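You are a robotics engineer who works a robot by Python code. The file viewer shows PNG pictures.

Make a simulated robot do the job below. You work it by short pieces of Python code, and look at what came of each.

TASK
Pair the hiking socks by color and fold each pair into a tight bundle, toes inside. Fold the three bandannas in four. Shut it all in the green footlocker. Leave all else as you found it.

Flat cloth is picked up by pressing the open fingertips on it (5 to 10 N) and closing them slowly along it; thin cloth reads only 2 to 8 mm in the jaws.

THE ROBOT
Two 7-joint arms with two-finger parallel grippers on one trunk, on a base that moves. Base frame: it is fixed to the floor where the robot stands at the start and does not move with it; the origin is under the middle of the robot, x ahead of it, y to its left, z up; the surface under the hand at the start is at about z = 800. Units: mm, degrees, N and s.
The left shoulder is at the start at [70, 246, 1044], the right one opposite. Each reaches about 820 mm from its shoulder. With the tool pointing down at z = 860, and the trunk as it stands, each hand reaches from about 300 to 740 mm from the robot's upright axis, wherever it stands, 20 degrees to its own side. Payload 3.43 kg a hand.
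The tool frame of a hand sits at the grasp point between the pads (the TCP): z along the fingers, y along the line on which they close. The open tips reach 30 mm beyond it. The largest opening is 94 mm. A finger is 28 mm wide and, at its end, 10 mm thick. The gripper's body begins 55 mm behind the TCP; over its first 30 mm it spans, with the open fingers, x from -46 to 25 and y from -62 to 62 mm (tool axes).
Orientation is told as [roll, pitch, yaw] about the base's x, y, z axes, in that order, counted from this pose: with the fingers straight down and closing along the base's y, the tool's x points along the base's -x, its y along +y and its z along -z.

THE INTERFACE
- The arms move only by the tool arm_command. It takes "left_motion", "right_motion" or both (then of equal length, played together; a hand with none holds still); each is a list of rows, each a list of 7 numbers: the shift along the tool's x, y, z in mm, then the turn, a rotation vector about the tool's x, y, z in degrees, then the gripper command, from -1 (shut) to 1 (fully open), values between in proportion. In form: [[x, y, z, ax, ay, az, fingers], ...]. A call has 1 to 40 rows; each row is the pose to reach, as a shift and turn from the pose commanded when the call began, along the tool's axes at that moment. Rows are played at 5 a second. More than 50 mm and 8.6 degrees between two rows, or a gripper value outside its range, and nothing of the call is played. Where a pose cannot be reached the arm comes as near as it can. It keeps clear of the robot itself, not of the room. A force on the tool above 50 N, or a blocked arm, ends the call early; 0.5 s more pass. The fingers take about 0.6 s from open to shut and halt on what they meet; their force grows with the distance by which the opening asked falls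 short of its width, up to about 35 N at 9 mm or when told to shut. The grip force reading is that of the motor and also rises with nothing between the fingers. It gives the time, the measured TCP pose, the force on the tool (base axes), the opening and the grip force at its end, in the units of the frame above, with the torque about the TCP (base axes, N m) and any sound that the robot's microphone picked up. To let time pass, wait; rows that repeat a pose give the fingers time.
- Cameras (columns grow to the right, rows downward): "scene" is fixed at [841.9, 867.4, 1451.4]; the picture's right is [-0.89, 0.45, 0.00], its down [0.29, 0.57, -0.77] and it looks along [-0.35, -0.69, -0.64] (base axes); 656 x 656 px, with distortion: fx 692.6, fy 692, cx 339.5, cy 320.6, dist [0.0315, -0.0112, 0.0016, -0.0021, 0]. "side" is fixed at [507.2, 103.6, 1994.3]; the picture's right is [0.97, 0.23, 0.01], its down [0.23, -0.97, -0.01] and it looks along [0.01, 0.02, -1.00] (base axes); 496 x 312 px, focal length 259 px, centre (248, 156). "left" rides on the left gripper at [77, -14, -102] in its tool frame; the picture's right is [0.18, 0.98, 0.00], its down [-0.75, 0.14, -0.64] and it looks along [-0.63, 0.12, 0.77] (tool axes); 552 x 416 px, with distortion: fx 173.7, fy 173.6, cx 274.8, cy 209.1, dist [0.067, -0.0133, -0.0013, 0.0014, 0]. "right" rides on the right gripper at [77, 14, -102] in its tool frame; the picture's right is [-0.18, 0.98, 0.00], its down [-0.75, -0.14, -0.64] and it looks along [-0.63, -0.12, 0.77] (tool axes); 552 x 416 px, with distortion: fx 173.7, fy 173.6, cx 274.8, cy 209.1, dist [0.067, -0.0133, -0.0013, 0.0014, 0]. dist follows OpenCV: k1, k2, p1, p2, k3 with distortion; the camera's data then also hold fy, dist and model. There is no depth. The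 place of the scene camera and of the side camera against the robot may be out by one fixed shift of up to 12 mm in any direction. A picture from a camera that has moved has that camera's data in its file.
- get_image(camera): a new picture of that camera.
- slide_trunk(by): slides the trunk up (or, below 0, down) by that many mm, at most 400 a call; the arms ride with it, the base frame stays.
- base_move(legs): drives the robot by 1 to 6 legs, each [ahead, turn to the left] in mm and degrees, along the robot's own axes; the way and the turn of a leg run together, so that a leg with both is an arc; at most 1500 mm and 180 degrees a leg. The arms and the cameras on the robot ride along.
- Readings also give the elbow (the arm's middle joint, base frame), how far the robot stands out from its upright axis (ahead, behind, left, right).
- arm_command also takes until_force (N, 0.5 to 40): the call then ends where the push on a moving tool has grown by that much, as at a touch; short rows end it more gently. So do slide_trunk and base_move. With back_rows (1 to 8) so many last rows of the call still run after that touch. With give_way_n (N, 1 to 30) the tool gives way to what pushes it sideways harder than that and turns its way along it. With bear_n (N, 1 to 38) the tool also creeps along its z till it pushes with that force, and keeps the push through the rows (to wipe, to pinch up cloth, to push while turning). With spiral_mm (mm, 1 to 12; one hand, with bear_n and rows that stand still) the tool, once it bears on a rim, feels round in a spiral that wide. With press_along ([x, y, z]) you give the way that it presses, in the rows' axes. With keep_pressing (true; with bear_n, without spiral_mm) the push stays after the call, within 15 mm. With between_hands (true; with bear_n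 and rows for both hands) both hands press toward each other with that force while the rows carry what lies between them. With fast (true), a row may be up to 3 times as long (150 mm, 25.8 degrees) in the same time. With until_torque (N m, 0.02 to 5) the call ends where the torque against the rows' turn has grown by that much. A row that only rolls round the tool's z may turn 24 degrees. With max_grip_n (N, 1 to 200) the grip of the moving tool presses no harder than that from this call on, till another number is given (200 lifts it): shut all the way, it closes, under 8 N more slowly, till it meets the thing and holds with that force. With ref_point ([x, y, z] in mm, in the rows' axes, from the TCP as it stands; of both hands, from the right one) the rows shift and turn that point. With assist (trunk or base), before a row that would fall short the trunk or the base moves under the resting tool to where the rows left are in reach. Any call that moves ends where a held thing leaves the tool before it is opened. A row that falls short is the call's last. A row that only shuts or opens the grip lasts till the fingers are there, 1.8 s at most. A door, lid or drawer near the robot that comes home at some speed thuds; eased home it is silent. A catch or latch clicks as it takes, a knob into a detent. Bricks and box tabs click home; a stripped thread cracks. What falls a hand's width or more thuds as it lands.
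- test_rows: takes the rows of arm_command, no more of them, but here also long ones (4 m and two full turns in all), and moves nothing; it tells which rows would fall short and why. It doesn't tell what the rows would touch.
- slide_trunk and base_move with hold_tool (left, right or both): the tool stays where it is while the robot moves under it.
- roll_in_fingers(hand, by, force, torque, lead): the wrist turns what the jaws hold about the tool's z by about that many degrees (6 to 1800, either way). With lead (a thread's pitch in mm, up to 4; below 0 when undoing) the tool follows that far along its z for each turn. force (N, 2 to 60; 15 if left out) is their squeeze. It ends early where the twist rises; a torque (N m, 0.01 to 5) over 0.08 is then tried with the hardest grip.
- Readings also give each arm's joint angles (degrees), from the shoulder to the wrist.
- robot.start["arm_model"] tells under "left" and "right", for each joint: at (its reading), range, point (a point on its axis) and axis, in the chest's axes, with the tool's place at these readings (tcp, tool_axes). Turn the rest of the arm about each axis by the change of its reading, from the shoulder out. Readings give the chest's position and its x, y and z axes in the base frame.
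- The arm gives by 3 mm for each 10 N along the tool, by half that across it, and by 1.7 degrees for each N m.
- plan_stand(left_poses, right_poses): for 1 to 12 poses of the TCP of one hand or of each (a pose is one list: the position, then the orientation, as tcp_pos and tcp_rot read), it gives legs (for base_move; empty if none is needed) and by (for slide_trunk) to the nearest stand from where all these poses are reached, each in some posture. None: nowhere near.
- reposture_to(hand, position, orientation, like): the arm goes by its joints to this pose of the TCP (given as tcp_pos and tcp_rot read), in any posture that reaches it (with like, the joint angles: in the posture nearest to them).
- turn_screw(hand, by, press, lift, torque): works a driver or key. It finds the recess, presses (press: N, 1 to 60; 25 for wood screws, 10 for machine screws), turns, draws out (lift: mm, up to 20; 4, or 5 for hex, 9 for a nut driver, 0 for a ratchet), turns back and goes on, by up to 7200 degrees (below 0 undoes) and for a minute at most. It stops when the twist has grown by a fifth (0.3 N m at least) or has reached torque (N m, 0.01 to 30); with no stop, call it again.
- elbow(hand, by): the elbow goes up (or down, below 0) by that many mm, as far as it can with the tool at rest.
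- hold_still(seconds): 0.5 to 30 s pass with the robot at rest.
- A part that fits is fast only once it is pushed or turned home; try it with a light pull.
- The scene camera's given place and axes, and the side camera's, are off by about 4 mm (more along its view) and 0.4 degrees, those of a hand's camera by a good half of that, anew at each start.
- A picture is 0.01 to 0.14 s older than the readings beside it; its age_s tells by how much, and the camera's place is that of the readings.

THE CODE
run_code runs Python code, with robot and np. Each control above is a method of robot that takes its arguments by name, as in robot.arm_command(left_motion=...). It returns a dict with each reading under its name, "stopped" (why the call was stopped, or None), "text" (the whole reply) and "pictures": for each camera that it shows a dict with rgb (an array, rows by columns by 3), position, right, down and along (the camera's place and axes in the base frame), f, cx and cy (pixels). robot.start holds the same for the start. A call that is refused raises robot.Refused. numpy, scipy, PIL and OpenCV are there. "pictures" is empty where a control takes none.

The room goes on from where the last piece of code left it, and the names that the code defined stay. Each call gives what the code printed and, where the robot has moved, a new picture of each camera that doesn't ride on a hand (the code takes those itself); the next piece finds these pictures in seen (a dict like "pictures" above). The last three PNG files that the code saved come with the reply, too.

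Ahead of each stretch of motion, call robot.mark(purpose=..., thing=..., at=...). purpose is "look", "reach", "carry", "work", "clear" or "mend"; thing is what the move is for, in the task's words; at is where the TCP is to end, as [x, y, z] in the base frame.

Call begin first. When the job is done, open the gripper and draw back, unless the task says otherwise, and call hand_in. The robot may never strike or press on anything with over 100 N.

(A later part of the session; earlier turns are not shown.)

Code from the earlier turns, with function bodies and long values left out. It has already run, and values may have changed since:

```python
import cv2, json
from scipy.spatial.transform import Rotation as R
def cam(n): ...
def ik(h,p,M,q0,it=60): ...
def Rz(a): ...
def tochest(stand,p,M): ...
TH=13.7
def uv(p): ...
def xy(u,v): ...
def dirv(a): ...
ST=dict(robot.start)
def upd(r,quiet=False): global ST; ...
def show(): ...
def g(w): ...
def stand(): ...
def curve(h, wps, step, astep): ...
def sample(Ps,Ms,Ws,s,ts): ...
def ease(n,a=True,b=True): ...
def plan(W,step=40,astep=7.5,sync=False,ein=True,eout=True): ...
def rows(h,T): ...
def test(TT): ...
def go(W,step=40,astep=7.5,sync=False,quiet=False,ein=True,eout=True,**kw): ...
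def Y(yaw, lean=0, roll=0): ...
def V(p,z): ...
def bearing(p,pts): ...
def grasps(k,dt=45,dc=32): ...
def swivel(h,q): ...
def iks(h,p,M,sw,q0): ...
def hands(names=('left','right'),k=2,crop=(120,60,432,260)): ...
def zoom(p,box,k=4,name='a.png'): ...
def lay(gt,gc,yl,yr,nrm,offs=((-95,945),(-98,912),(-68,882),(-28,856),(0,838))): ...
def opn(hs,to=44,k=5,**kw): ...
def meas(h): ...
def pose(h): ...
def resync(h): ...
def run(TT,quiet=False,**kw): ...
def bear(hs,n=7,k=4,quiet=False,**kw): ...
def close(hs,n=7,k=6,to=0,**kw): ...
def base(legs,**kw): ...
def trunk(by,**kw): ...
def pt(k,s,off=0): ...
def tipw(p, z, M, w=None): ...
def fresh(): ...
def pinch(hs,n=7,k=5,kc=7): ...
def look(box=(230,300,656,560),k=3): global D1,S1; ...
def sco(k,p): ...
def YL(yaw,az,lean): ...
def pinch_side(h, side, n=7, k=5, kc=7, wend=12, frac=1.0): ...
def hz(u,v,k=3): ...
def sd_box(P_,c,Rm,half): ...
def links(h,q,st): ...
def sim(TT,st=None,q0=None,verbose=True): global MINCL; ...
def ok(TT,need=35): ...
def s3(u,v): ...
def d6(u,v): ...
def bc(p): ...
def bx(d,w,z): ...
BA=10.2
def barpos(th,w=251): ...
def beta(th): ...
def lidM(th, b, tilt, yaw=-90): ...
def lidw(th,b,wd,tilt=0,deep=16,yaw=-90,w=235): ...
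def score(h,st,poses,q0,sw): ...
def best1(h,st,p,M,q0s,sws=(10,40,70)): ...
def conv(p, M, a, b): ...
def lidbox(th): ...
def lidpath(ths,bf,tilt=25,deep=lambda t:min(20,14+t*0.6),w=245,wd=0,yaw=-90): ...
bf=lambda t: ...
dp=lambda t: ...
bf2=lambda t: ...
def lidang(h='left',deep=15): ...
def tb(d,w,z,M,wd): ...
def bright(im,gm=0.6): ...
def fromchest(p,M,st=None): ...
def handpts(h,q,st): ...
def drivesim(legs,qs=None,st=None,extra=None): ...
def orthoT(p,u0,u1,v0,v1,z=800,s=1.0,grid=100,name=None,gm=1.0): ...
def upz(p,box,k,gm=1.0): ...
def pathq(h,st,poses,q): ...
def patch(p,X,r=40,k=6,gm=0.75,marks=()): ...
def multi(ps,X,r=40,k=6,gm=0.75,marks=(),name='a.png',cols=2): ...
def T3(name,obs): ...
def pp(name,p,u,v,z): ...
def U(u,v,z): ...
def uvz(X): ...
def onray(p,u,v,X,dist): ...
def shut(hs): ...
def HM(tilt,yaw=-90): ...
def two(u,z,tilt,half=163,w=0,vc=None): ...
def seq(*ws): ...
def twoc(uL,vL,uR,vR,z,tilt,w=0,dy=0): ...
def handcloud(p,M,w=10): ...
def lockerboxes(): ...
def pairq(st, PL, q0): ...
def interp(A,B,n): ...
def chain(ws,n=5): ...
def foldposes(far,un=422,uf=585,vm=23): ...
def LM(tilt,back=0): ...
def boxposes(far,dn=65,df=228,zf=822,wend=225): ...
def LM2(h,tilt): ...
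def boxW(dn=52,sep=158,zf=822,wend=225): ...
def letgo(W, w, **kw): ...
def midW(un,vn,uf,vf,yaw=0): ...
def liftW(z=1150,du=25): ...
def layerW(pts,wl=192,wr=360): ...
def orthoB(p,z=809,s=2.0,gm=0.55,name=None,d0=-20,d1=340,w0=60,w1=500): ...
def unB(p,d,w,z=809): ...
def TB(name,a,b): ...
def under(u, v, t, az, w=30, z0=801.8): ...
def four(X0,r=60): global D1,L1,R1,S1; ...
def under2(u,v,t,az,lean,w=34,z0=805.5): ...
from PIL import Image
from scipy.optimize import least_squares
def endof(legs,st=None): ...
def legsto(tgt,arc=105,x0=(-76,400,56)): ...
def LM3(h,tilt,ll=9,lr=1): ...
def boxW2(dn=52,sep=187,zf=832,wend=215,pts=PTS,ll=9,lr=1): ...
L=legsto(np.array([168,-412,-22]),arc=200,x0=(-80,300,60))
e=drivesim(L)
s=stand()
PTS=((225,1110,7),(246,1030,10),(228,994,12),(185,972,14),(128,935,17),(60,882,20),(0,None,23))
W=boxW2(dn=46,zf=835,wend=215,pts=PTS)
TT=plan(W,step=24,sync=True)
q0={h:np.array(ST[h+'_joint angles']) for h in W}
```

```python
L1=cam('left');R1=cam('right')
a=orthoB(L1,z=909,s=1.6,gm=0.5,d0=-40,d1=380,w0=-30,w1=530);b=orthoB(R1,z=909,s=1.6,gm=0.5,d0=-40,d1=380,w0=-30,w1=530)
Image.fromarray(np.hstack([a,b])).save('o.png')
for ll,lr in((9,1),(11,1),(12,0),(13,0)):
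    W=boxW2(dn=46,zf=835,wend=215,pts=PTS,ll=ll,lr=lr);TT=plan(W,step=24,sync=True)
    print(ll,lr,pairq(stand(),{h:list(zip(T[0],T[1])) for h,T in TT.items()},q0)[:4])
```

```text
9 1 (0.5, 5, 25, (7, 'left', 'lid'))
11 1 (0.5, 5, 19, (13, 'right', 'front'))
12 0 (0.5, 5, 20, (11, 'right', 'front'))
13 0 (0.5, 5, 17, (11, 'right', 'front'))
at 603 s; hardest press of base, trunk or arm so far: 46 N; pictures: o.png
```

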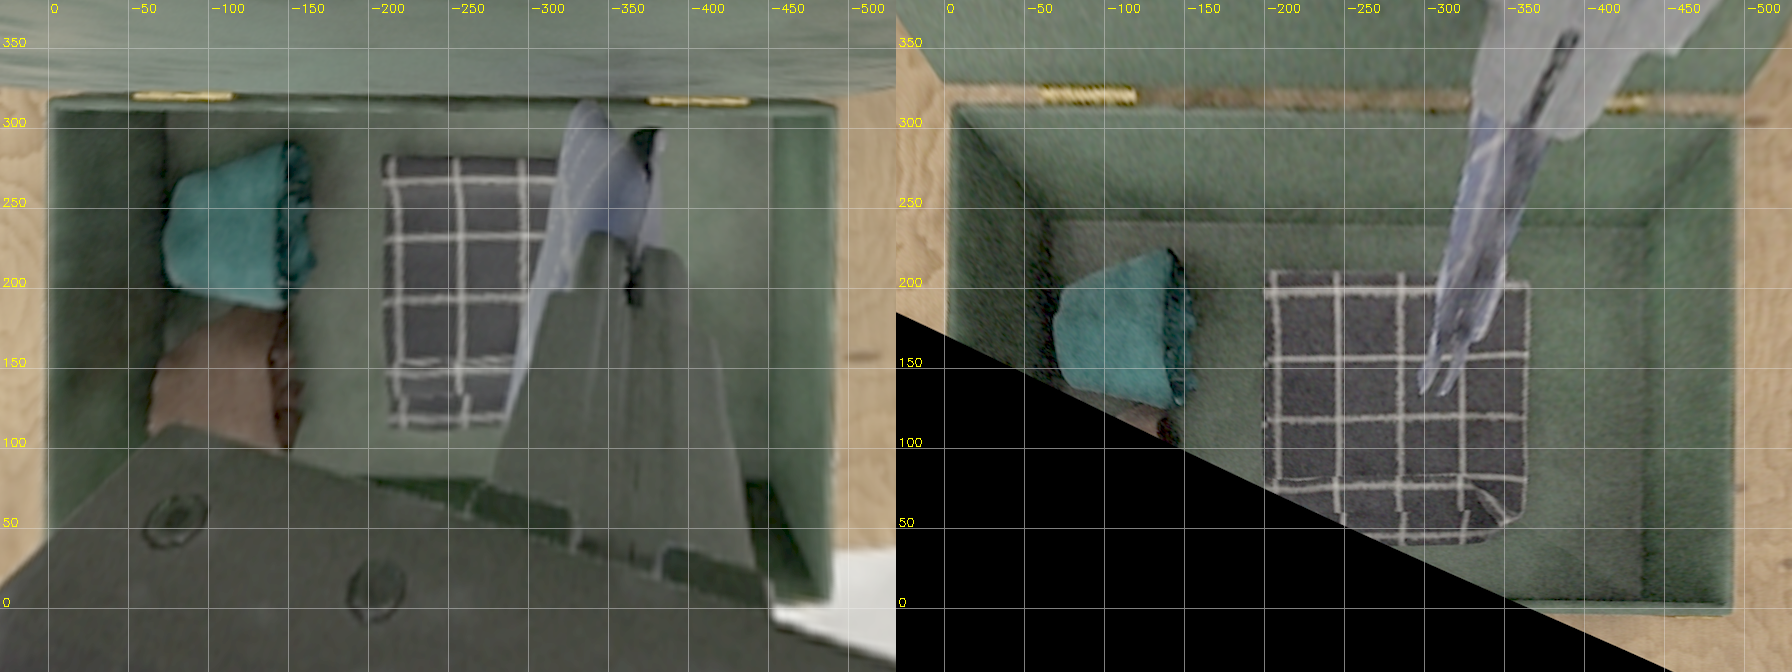

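```python
W=boxW2(dn=45,zf=835,wend=215,pts=PTS,ll=10.5,lr=1);TT=plan(W,step=24,sync=True)
print(pairq(stand(),{h:list(zip(T[0],T[1])) for h,T in TT.items()},q0)[:4])
if ok(TT,need=5):
    robot.mark(purpose='carry',thing='blue bandanna, into the footlocker',at=[float(x) for x in W['right'][-1][0]])
    run(TT)
    look((0,60,260,300),5);hands(k=2,crop=(60,0,492,360))
```

```text
(0.5, 5, 21, (12, 'right', 'front'))
left n 26 maxerr 0.5 qend [  96.   38.   51.  105. -103.  -37.  -69.] qmin [  96.  -12.   51.   48. -103. -102.  -91.] qmax [113.  38.  78. 105. -40. -37. -68.] clear locker 17 elbow end [ 635.   -7. 1231.]
right n 26 maxerr 0.4 qend [ 100.  -18.   52.   92.   74.   86. -121.] qmin [ 100.  -18.   46.   92.   74.   82. -162.] qmax [ 145.   46.   67.  126.   93.   91. -121.] clear locker 19 elbow end [ 571. -546. 1250.]
TEST every row is in reach
t 608.8 stopped: None base [260.0, -357.2, -9.3] chest [259.9, -357.2, 1224.7]
  left [775.0, -329.0, 862.0] [23.0, 9.6, -166.0] F [0.7, 1.0, 0.3] w 2.5 gf 10.0 q [95.6, 37.9, 51.2, 104.7, -102.1, -37.8, -69.7] el [635.0, -8.0, 1230.0]
  right [596.9, -360.5, 863.3] [-22.8, 0.9, 9.5] F [0.1, -1.4, -0.3] w 1.8 gf 30.1 q [97.1, -15.9, 53.9, 91.6, 69.6, 89.2, -121.9] el [573.0, -555.0, 1241.0]
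  > left joints allow a turn about the tool's z of: [180.0, -250.0]
  > right joints allow a turn about the tool's z of: [360.0, -50.0]
  > hardest press of base, trunk or arm so far: 46 N
  > stops so far: 1
at 609 s; hardest press of base, trunk or arm so far: 46 N; pictures: scene, side, z.png, h.png
```

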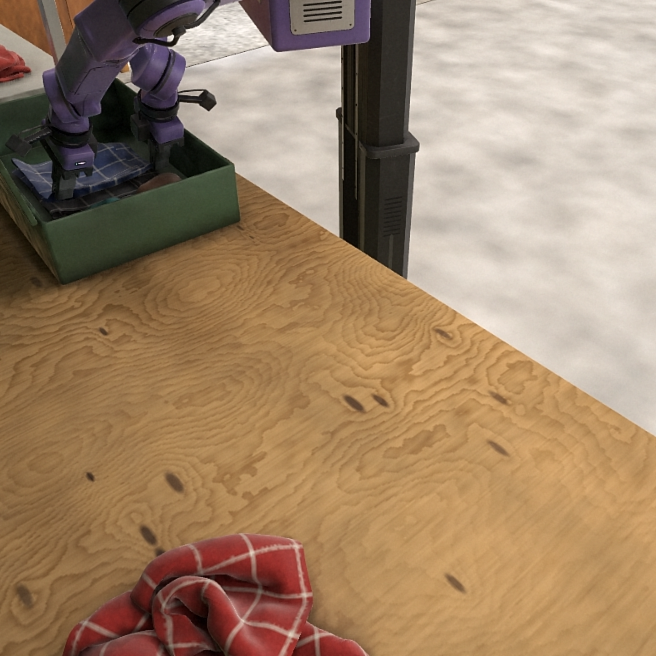

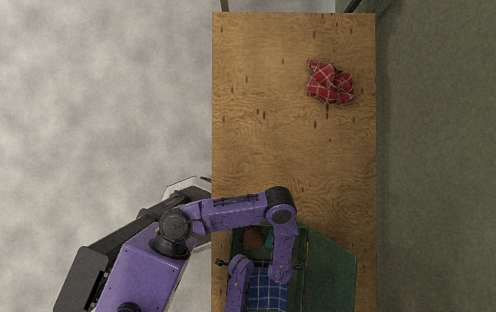

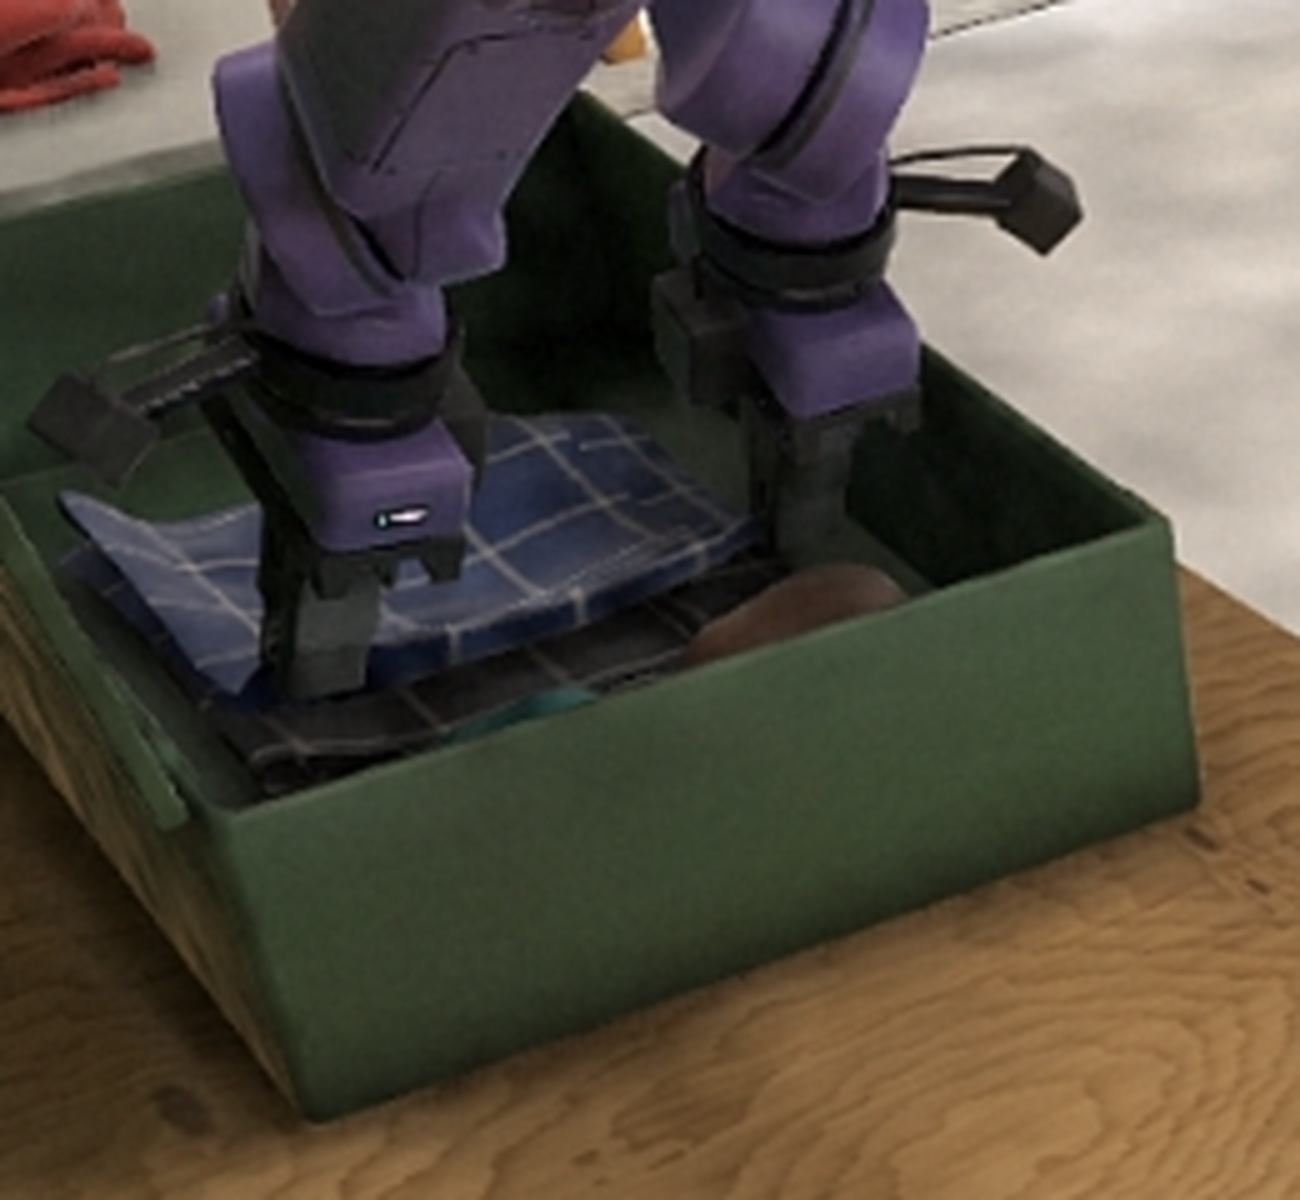

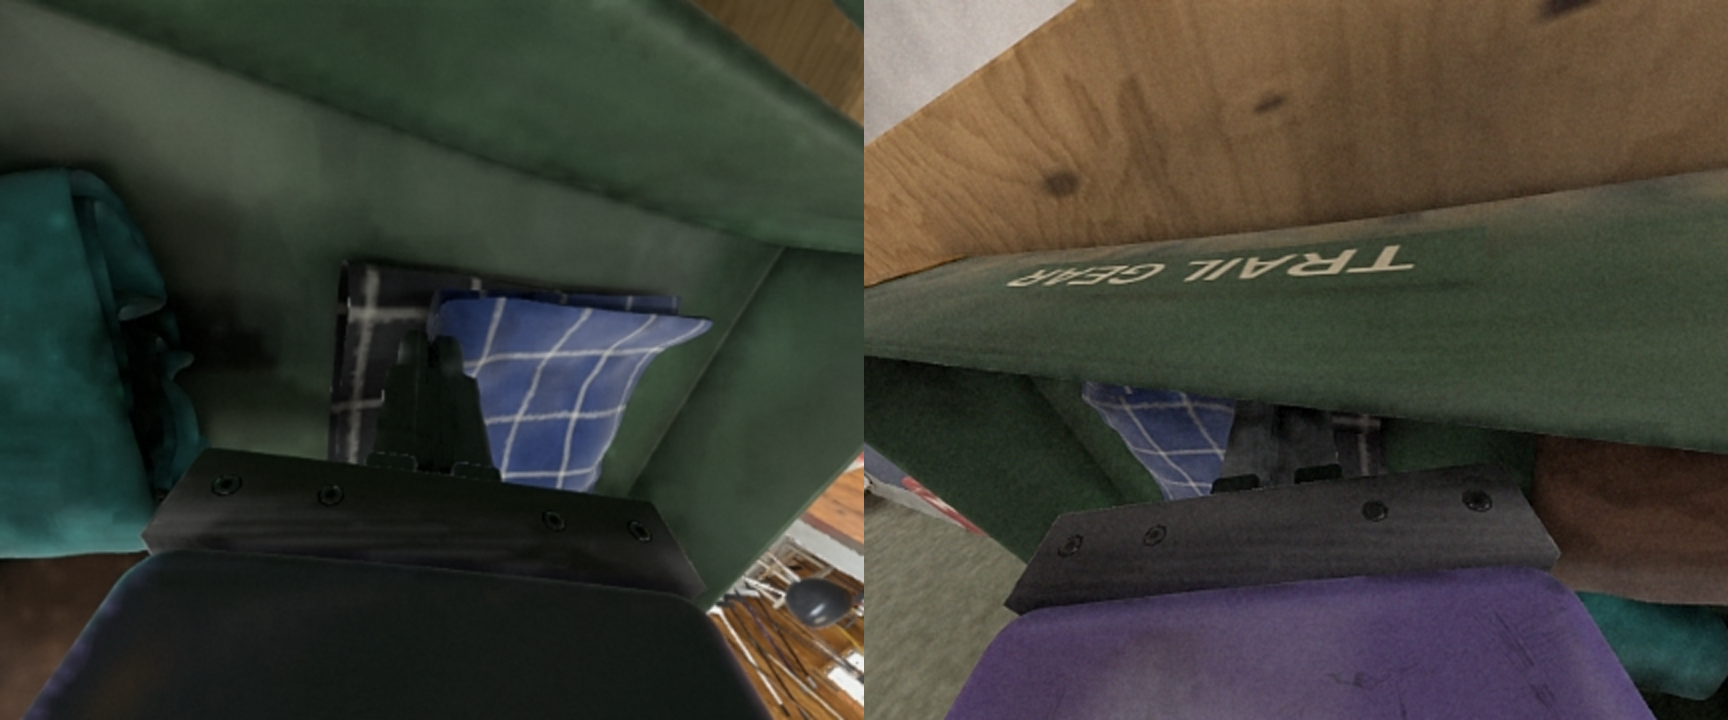

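```python
S1=cam('scene');D1=cam('side')
Image.fromarray(bright(zoom(S1,(40,510,400,656),4,None),0.7)).save('z.png')
ims=[cam('side')['rgb'].astype(float) for i in range(6)]
Dm=dict(D1);Dm['rgb']=np.mean(ims,0).astype(np.uint8)
a=orthoT(Dm,760,1060,190,490,z=825,s=3,grid=50,gm=0.7);b=orthoT(S1,760,1060,190,490,z=825,s=3,grid=50,gm=0.7)
Image.fromarray(np.hstack([a,b])).save('o.png')
```

```text
at 609 s; hardest press of base, trunk or arm so far: 46 N; pictures: z.png, o.png
```

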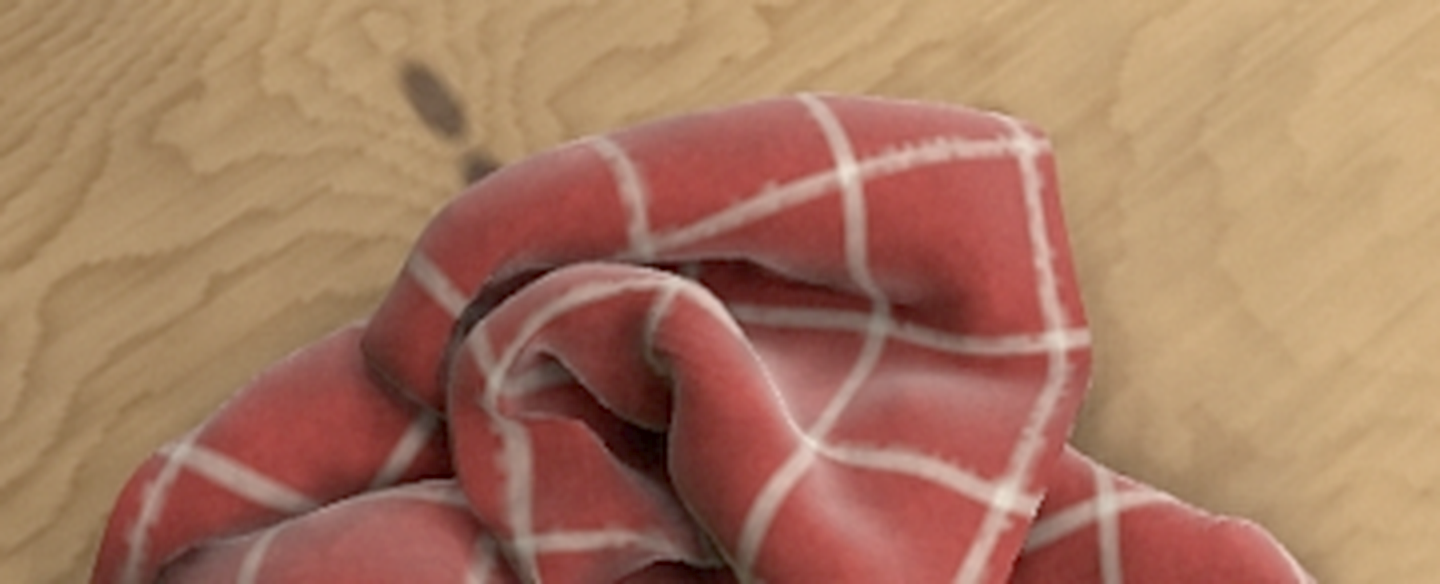

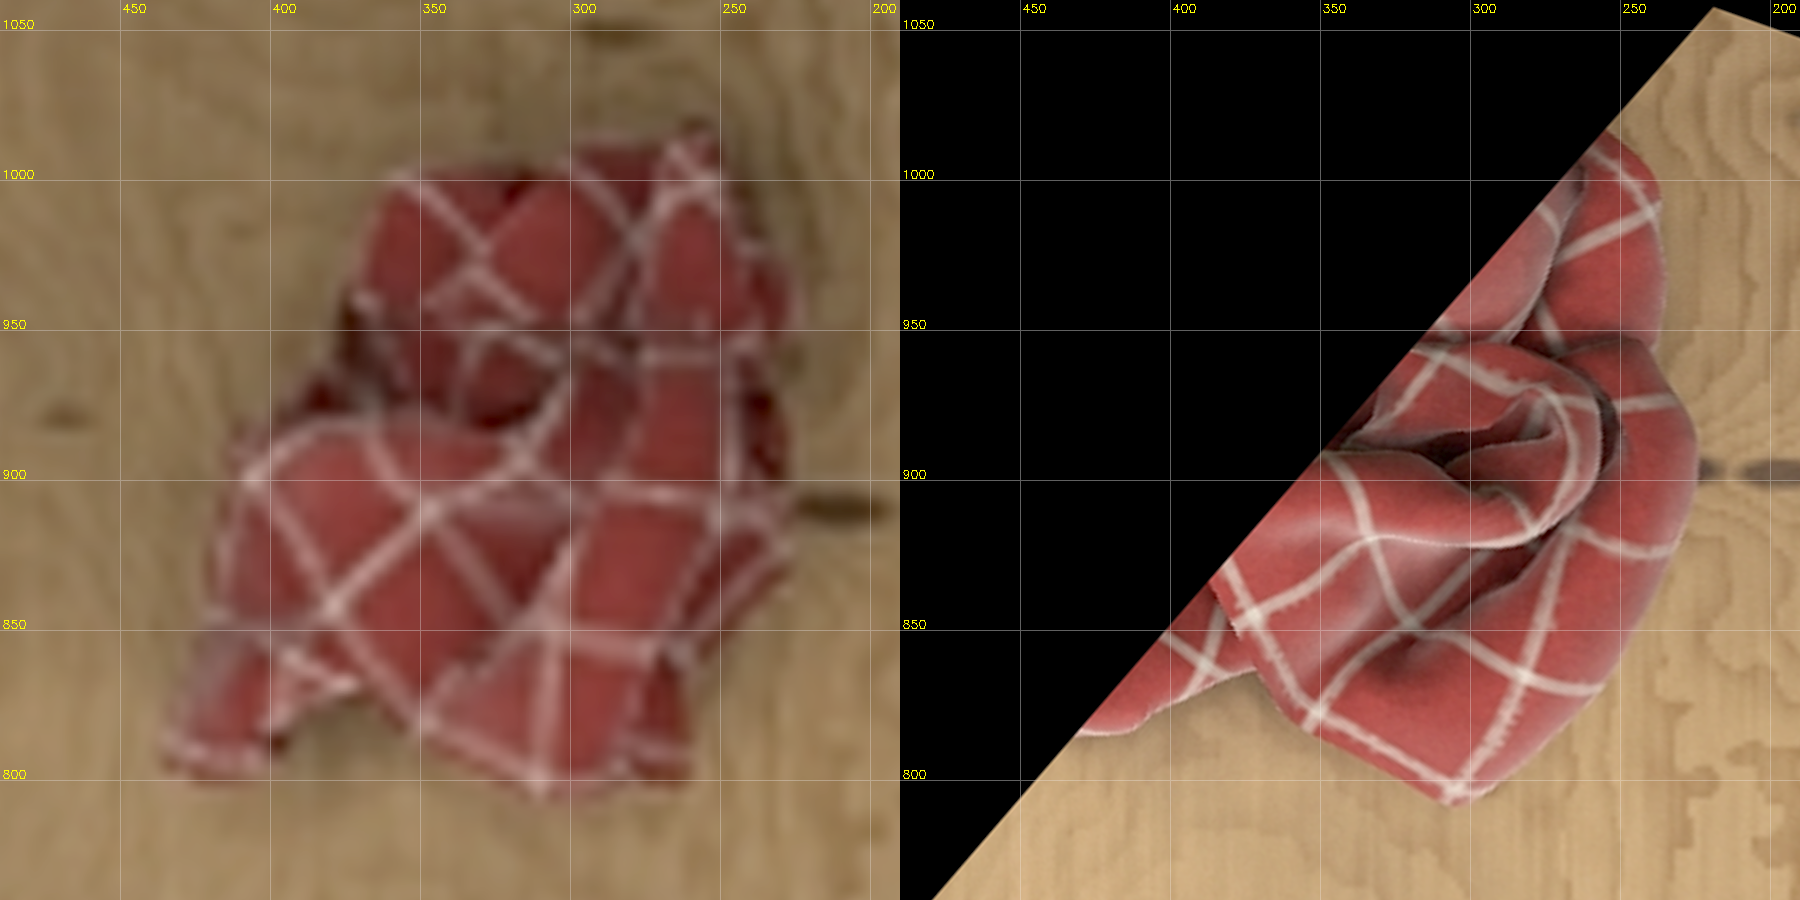

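```python
def outW(aL=(455,200,1060),aR=(420,-170,1080),tl=25,tr=25):
    st=stand();W={}
    for h,a,t in(('left',aL,tl),('right',aR,tr)):
        p,M=pose(h);tip=p+30*M[:,2]
        e=np.array(st[:2])+(Rz(st[2])@np.array([a[0],a[1],0.]))[:2]
        Me=YL(st[2]-90,st[2]+180,t)
        b=bc(tip)
        Mm=(R.from_rotvec(0.25*R.from_matrix(Me@M.T).as_rotvec())).as_matrix()@M
        mid=bx(b[0]+(-12 if h=='left' else 4),b[1]+(-50 if h=='left' else 10),0)[:2]
        W[h]=[(p-45*M[:,2],M,26),tipw(mid,975,Mm,30),tipw(e,a[2],Me,40)]
    return W
W=outW()
TT=letgo(W,24,sync=True,step=38)
q0={h:np.array(ST[h+'_joint angles']) for h in W}
print(pairq(stand(),{h:list(zip(T[0],T[1])) for h,T in TT.items()},q0)[:4],len(TT['left'][0]))
if ok(TT,need=5):
    robot.mark(purpose='clear',thing='blue bandanna',at=[float(x) for x in W['right'][-1][0]])
    run(TT)
    look((0,60,260,300),5);hands(k=2,crop=(60,0,492,360))
```

```text
(0.5, 4, 10, (12, 'right', 'front')) 22
left n 22 maxerr 0.5 qend [138.  59.  48. 135. -75. -78.   5.] qmin [  95.   38.   48.  105. -103.  -78.  -70.] qmax [138.  61.  51. 135. -75. -37.   5.] clear locker 17 elbow end [ 533.   87. 1337.]
right n 22 maxerr 0.5 qend [121.  61.  71. 140.  53.  94. -39.] qmin [  97.  -17.   54.   91.   53.   89. -124.] qmax [121.  61.  75. 140.  73.  96. -39.] clear locker 19 elbow end [ 394. -872. 1303.]
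TEST every row is in reach
t 613.9 stopped: None base [260.0, -357.2, -9.3] chest [259.6, -357.3, 1223.5]
  left [728.8, -232.1, 1087.5] [25.2, 0.2, -99.3] F [0.8, 0.7, -0.1] w 39.2 gf 0.1 q [139.1, 58.2, 46.9, 134.8, -75.3, -77.5, 5.3] el [532.0, 85.0, 1339.0]
  right [633.3, -591.8, 1107.2] [25.0, 0.1, -99.4] F [-0.5, -0.5, -0.2] w 38.9 gf 0.1 q [122.5, 61.1, 70.2, 139.9, 53.9, 94.2, -39.2] el [392.0, -872.0, 1304.0]
  > left joints allow a turn about the tool's z of: [180.0, -170.0]
  > right joints allow a turn about the tool's z of: [270.0, -140.0]
  > hardest press of base, trunk or arm so far: 46 N
  > stops so far: 1
at 614 s; hardest press of base, trunk or arm so far: 46 N; pictures: scene, side, z.png, h.png
```

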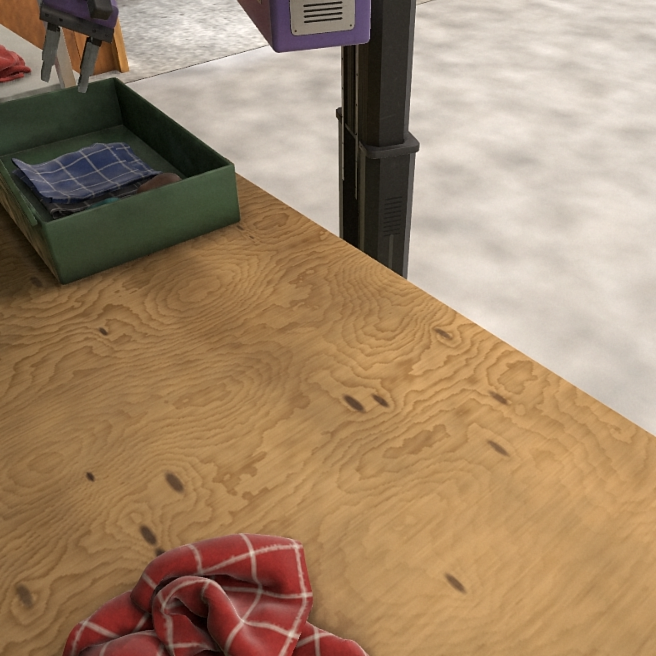

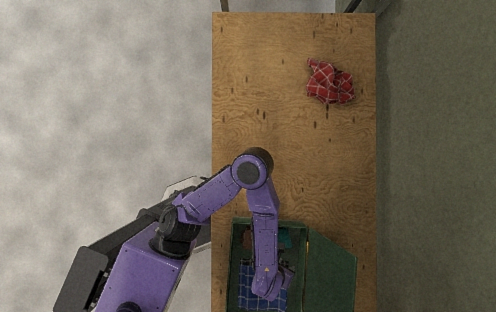

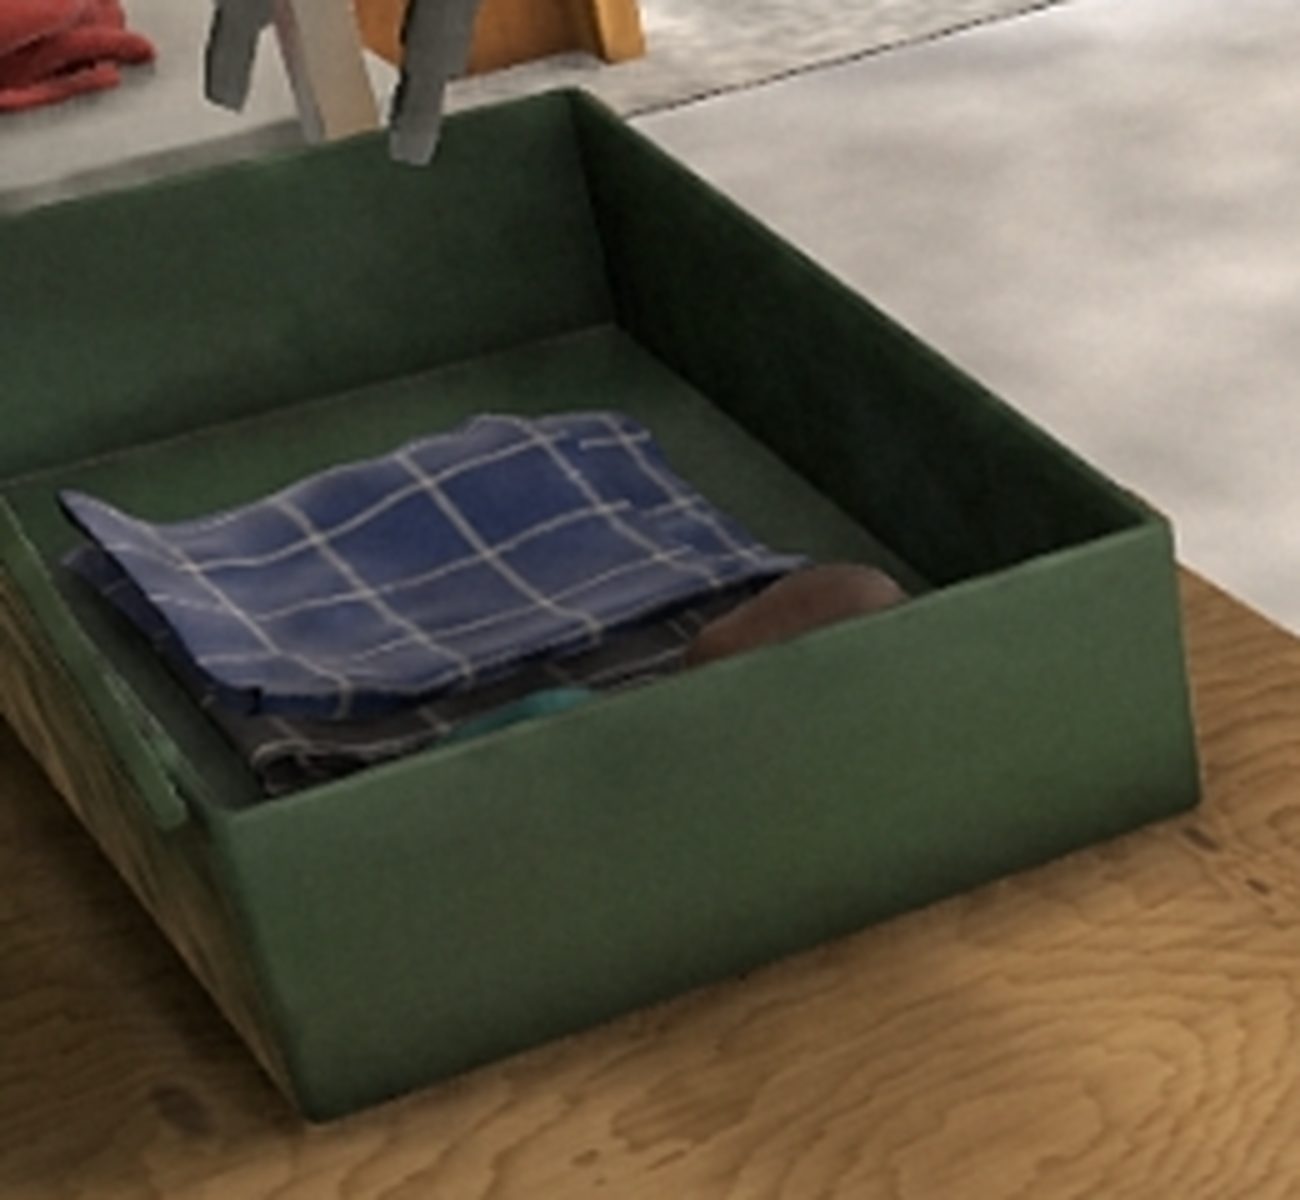

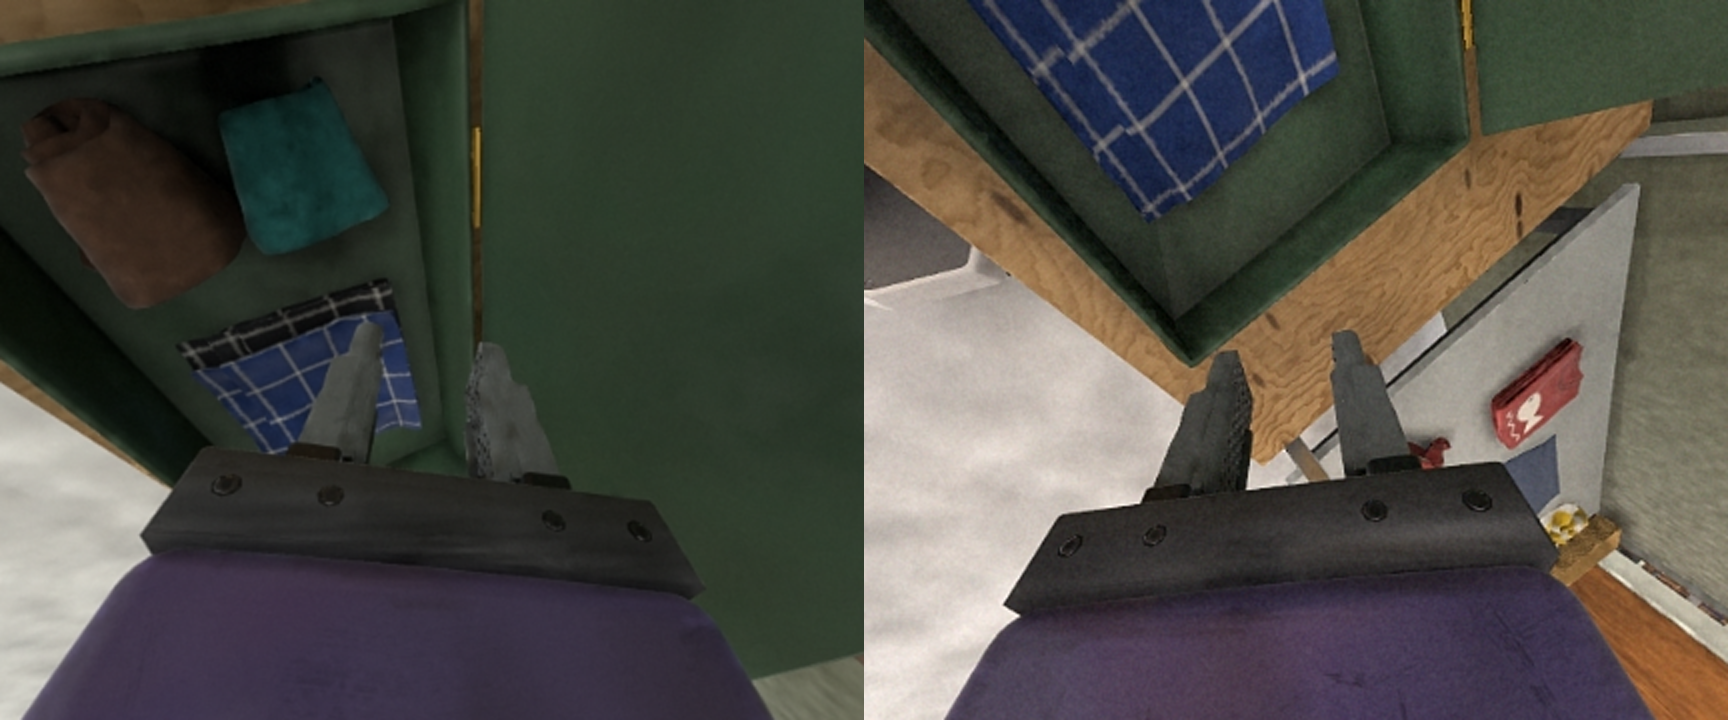

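```python
def legsback(tgt,arc=-200,x0=(-60,-350,82)):
    f=lambda x:[[arc,x[0]],[x[1],0],[0,x[2]]]
    s=least_squares(lambda x:(endof(f(x))-tgt)*[1,1,5],x0);return [[round(float(a),1) for a in l] for l in f(s.x)]
for arc in(-105,-200):
    L=legsback(np.array([40,75,0]),arc);print(L);e=drivesim(L)
q0={h:np.array(ST[h+'_joint angles']) for h in('left','right')}
for M,nm in((HM(40),'HM40'),(HM(55),'HM55'),(Y(TH,-40),'y0'),(YL(TH-45,TH+180,45),'y45'),(YL(TH+20,TH+200,45),'y+20')):
    for u,v in((815,425),(805,270),(830,350)):
        p,M_,w=tipw(xy(u,v),805,M)
        q,er=ik('left',*tochest(e,p,M),q0['left']);print(nm,u,v,round(er,1),q.round(0))
```

```text
[[-105.0, -57.7], [-409.7, 0.0], [0.0, 80.8]]
end 21 82 14 uv [40. 75.] [((94, 254, -356, -12), ('left', 'lid')), ((112, 21, 82, 4), ('left', 'postL')), ((121, 254, -356, -12), ('left', 'locker')), ((141, 254, -356, -12), ('right', 'locker')), ((182, 181, -295, -67), ('body', 'table'))]
[[-200.0, -63.7], [-328.8, 0.0], [0.0, 86.8]]
end 21 82 14 uv [40. 75.] [((97, 250, -356, -12), ('left', 'lid')), ((112, 21, 82, 4), ('left', 'postL')), ((121, 250, -356, -12), ('left', 'locker')), ((142, 250, -356, -12), ('right', 'locker')), ((187, 250, -356, -12), ('body', 'locker'))]
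HM40 815 425 0.5 [ 70.  19.  70.  19. -62. -27. -86.]
HM40 805 270 0.0 [ 78.  11.  53.  38. -95. -27. -30.]
HM40 830 350 4.5 [ 68.   7.  71.   9. -67. -29. -80.]
HM55 815 425 0.1 [  69.   28.   65.   38. -161.   -7.    6.]
HM55 805 270 0.3 [  75.   16.   54.   48. -155.  -28.   25.]
HM55 830 350 0.1 [  72.   18.   55.   33. -154.  -12.   13.]
y0 815 425 0.2 [ 69.  19.  72.  19. -64. -27.   4.]
y0 805 270 0.1 [  76.   13.   60.   38. -100.  -30.   59.]
y0 830 350 4.4 [ 68.   7.  74.   9. -70. -29.  11.]
y45 815 425 0.3 [ 72.  24.  60.  30. -71. -15. -29.]
y45 805 270 0.4 [  77.   14.   55.   43. -118.  -26.   34.]
y45 830 350 0.3 [ 71.  13.  61.  23. -80. -19. -16.]
y+20 815 425 0.5 [  72.   18.   61.   28. -109.  -30.   75.]
y+20 805 270 0.1 [  72.    5.   63.   31. -116.  -45.   95.]
y+20 830 350 6.1 [  69.    5.   58.   15. -100.  -33.   72.]
at 614 s; hardest press of base, trunk or arm so far: 46 N; pictures: none, as the robot has not moved
```

```python
L=legsback(np.array([75,75,0]),-105);print(L);e=drivesim(L)
robot.mark(purpose='reach',thing='red bandanna',at=[float(x) for x in conv(*meas('left'),stand(),e)[0]])
base(L);fresh()
s=stand();print(uv(s[:2]),s[2]-TH)
hands(k=2,crop=(60,0,552,360))
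```

```text
[[-105.0, -62.1], [-404.1, 0.0], [0.0, 85.2]]
end 55 91 14 uv [75. 75.] [((94, 55, 91, 8), ('left', 'postL')), ((94, 254, -356, -12), ('left', 'lid')), ((121, 254, -356, -12), ('left', 'locker')), ((141, 254, -356, -12), ('right', 'locker')), ((170, 184, -293, -71), ('body', 'table'))]
t 623.0 stopped: None base [55.2, 101.2, 14.1] chest [56.2, 102.2, 1223.6]
  left [437.3, 403.0, 1087.7] [25.2, 0.2, -76.0] F [0.1, 1.1, -0.4] w 39.2 gf 0.1 q [139.2, 58.1, 46.8, 134.8, -75.2, -77.4, 5.2] el [131.0, 617.0, 1340.0]
  right [492.4, 35.4, 1107.4] [25.0, 0.0, -76.0] F [-0.5, 0.4, 0.0] w 38.9 gf 0.1 q [122.6, 60.9, 70.2, 139.8, 54.0, 94.2, -39.3] el [382.0, -317.0, 1304.0]
  > hardest press of base, trunk or arm so far: 46 N
  > stops so far: 1
[78.8 86. ] 0.29316394257594425
at 623 s; hardest press of base, trunk or arm so far: 46 N; pictures: scene, side, h.png
```

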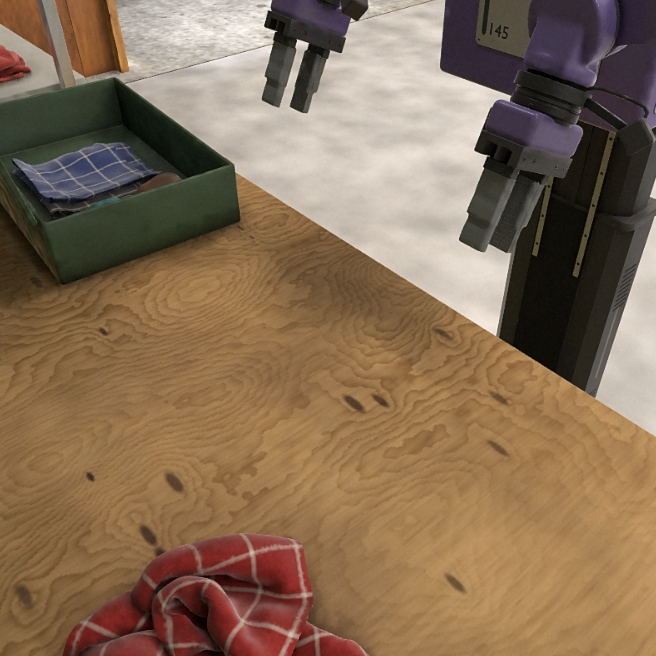

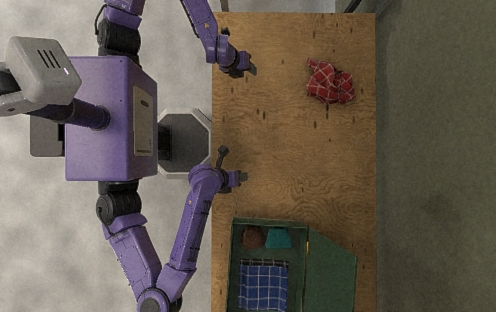

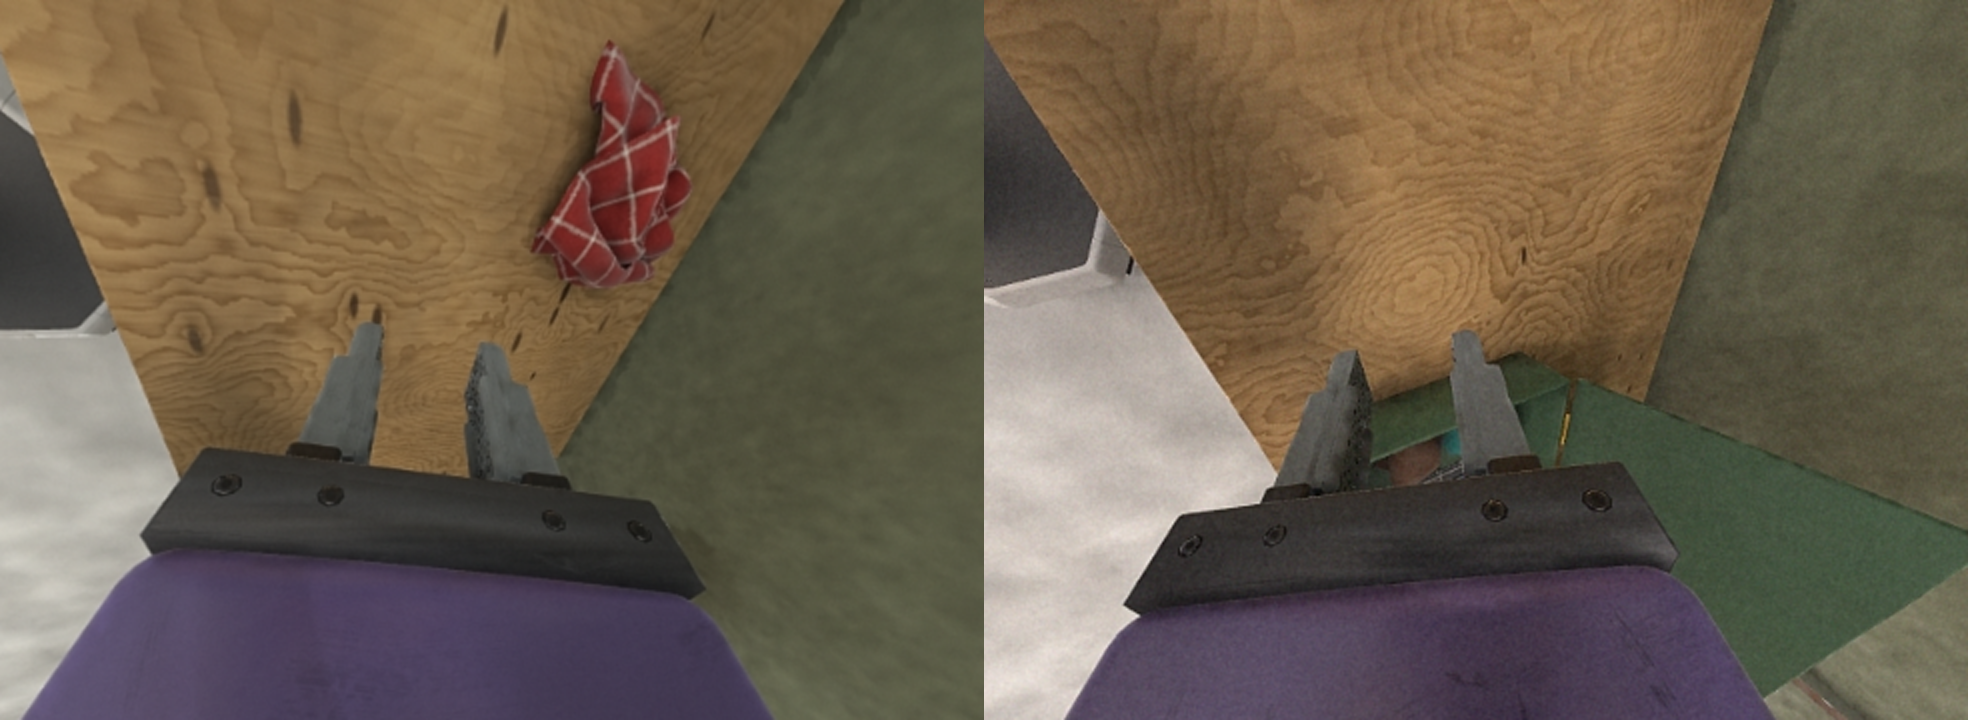

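```python
W={'left':[tipw(xy(750,365),880,HM(38),40)]}
TT=plan(W,step=40)
if ok(TT):
    robot.mark(purpose='reach',thing='red bandanna',at=[float(x) for x in W['left'][-1][0]])
    run(TT)
    L1=cam('left');S1=cam('scene');D1=cam('side')
    Image.fromarray(cv2.resize(bright(L1['rgb'],0.7),None,fx=3.2,fy=3.2,interpolation=cv2.INTER_CUBIC)).save('a.png')
```

```text
left n 9 maxerr 0.3 qend [ 100.   41.   47.   86. -115.  -36.   -8.] qmin [ 100.   41.   45.   86. -115.  -75.   -8.] qmax [137.  58.  47. 133. -79. -36.   4.] clear postL 76 elbow end [ 246.  584. 1243.]
TEST every row is in reach
t 625.3 stopped: None base [55.2, 101.1, 14.0] chest [56.1, 102.8, 1225.0]
  left [624.4, 527.8, 903.8] [37.9, 0.0, -76.3] F [-0.6, 0.9, -0.8] w 39.2 gf 0.0 q [100.0, 41.1, 46.2, 85.8, -115.1, -35.7, -7.4] el [248.0, 584.0, 1245.0]
  right [492.2, 35.6, 1107.5] [25.0, 0.0, -76.0] F [0.3, -0.3, 0.2] w 38.9 gf 0.1 q [122.5, 60.9, 70.0, 139.8, 53.7, 94.0, -39.1] el [381.0, -317.0, 1305.0]
  > left joints allow a turn about the tool's z of: [240.0, -190.0]
  > hardest press of base, trunk or arm so far: 46 N
  > stops so far: 1
at 625 s; hardest press of base, trunk or arm so far: 46 N; pictures: scene, side, a.png
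```

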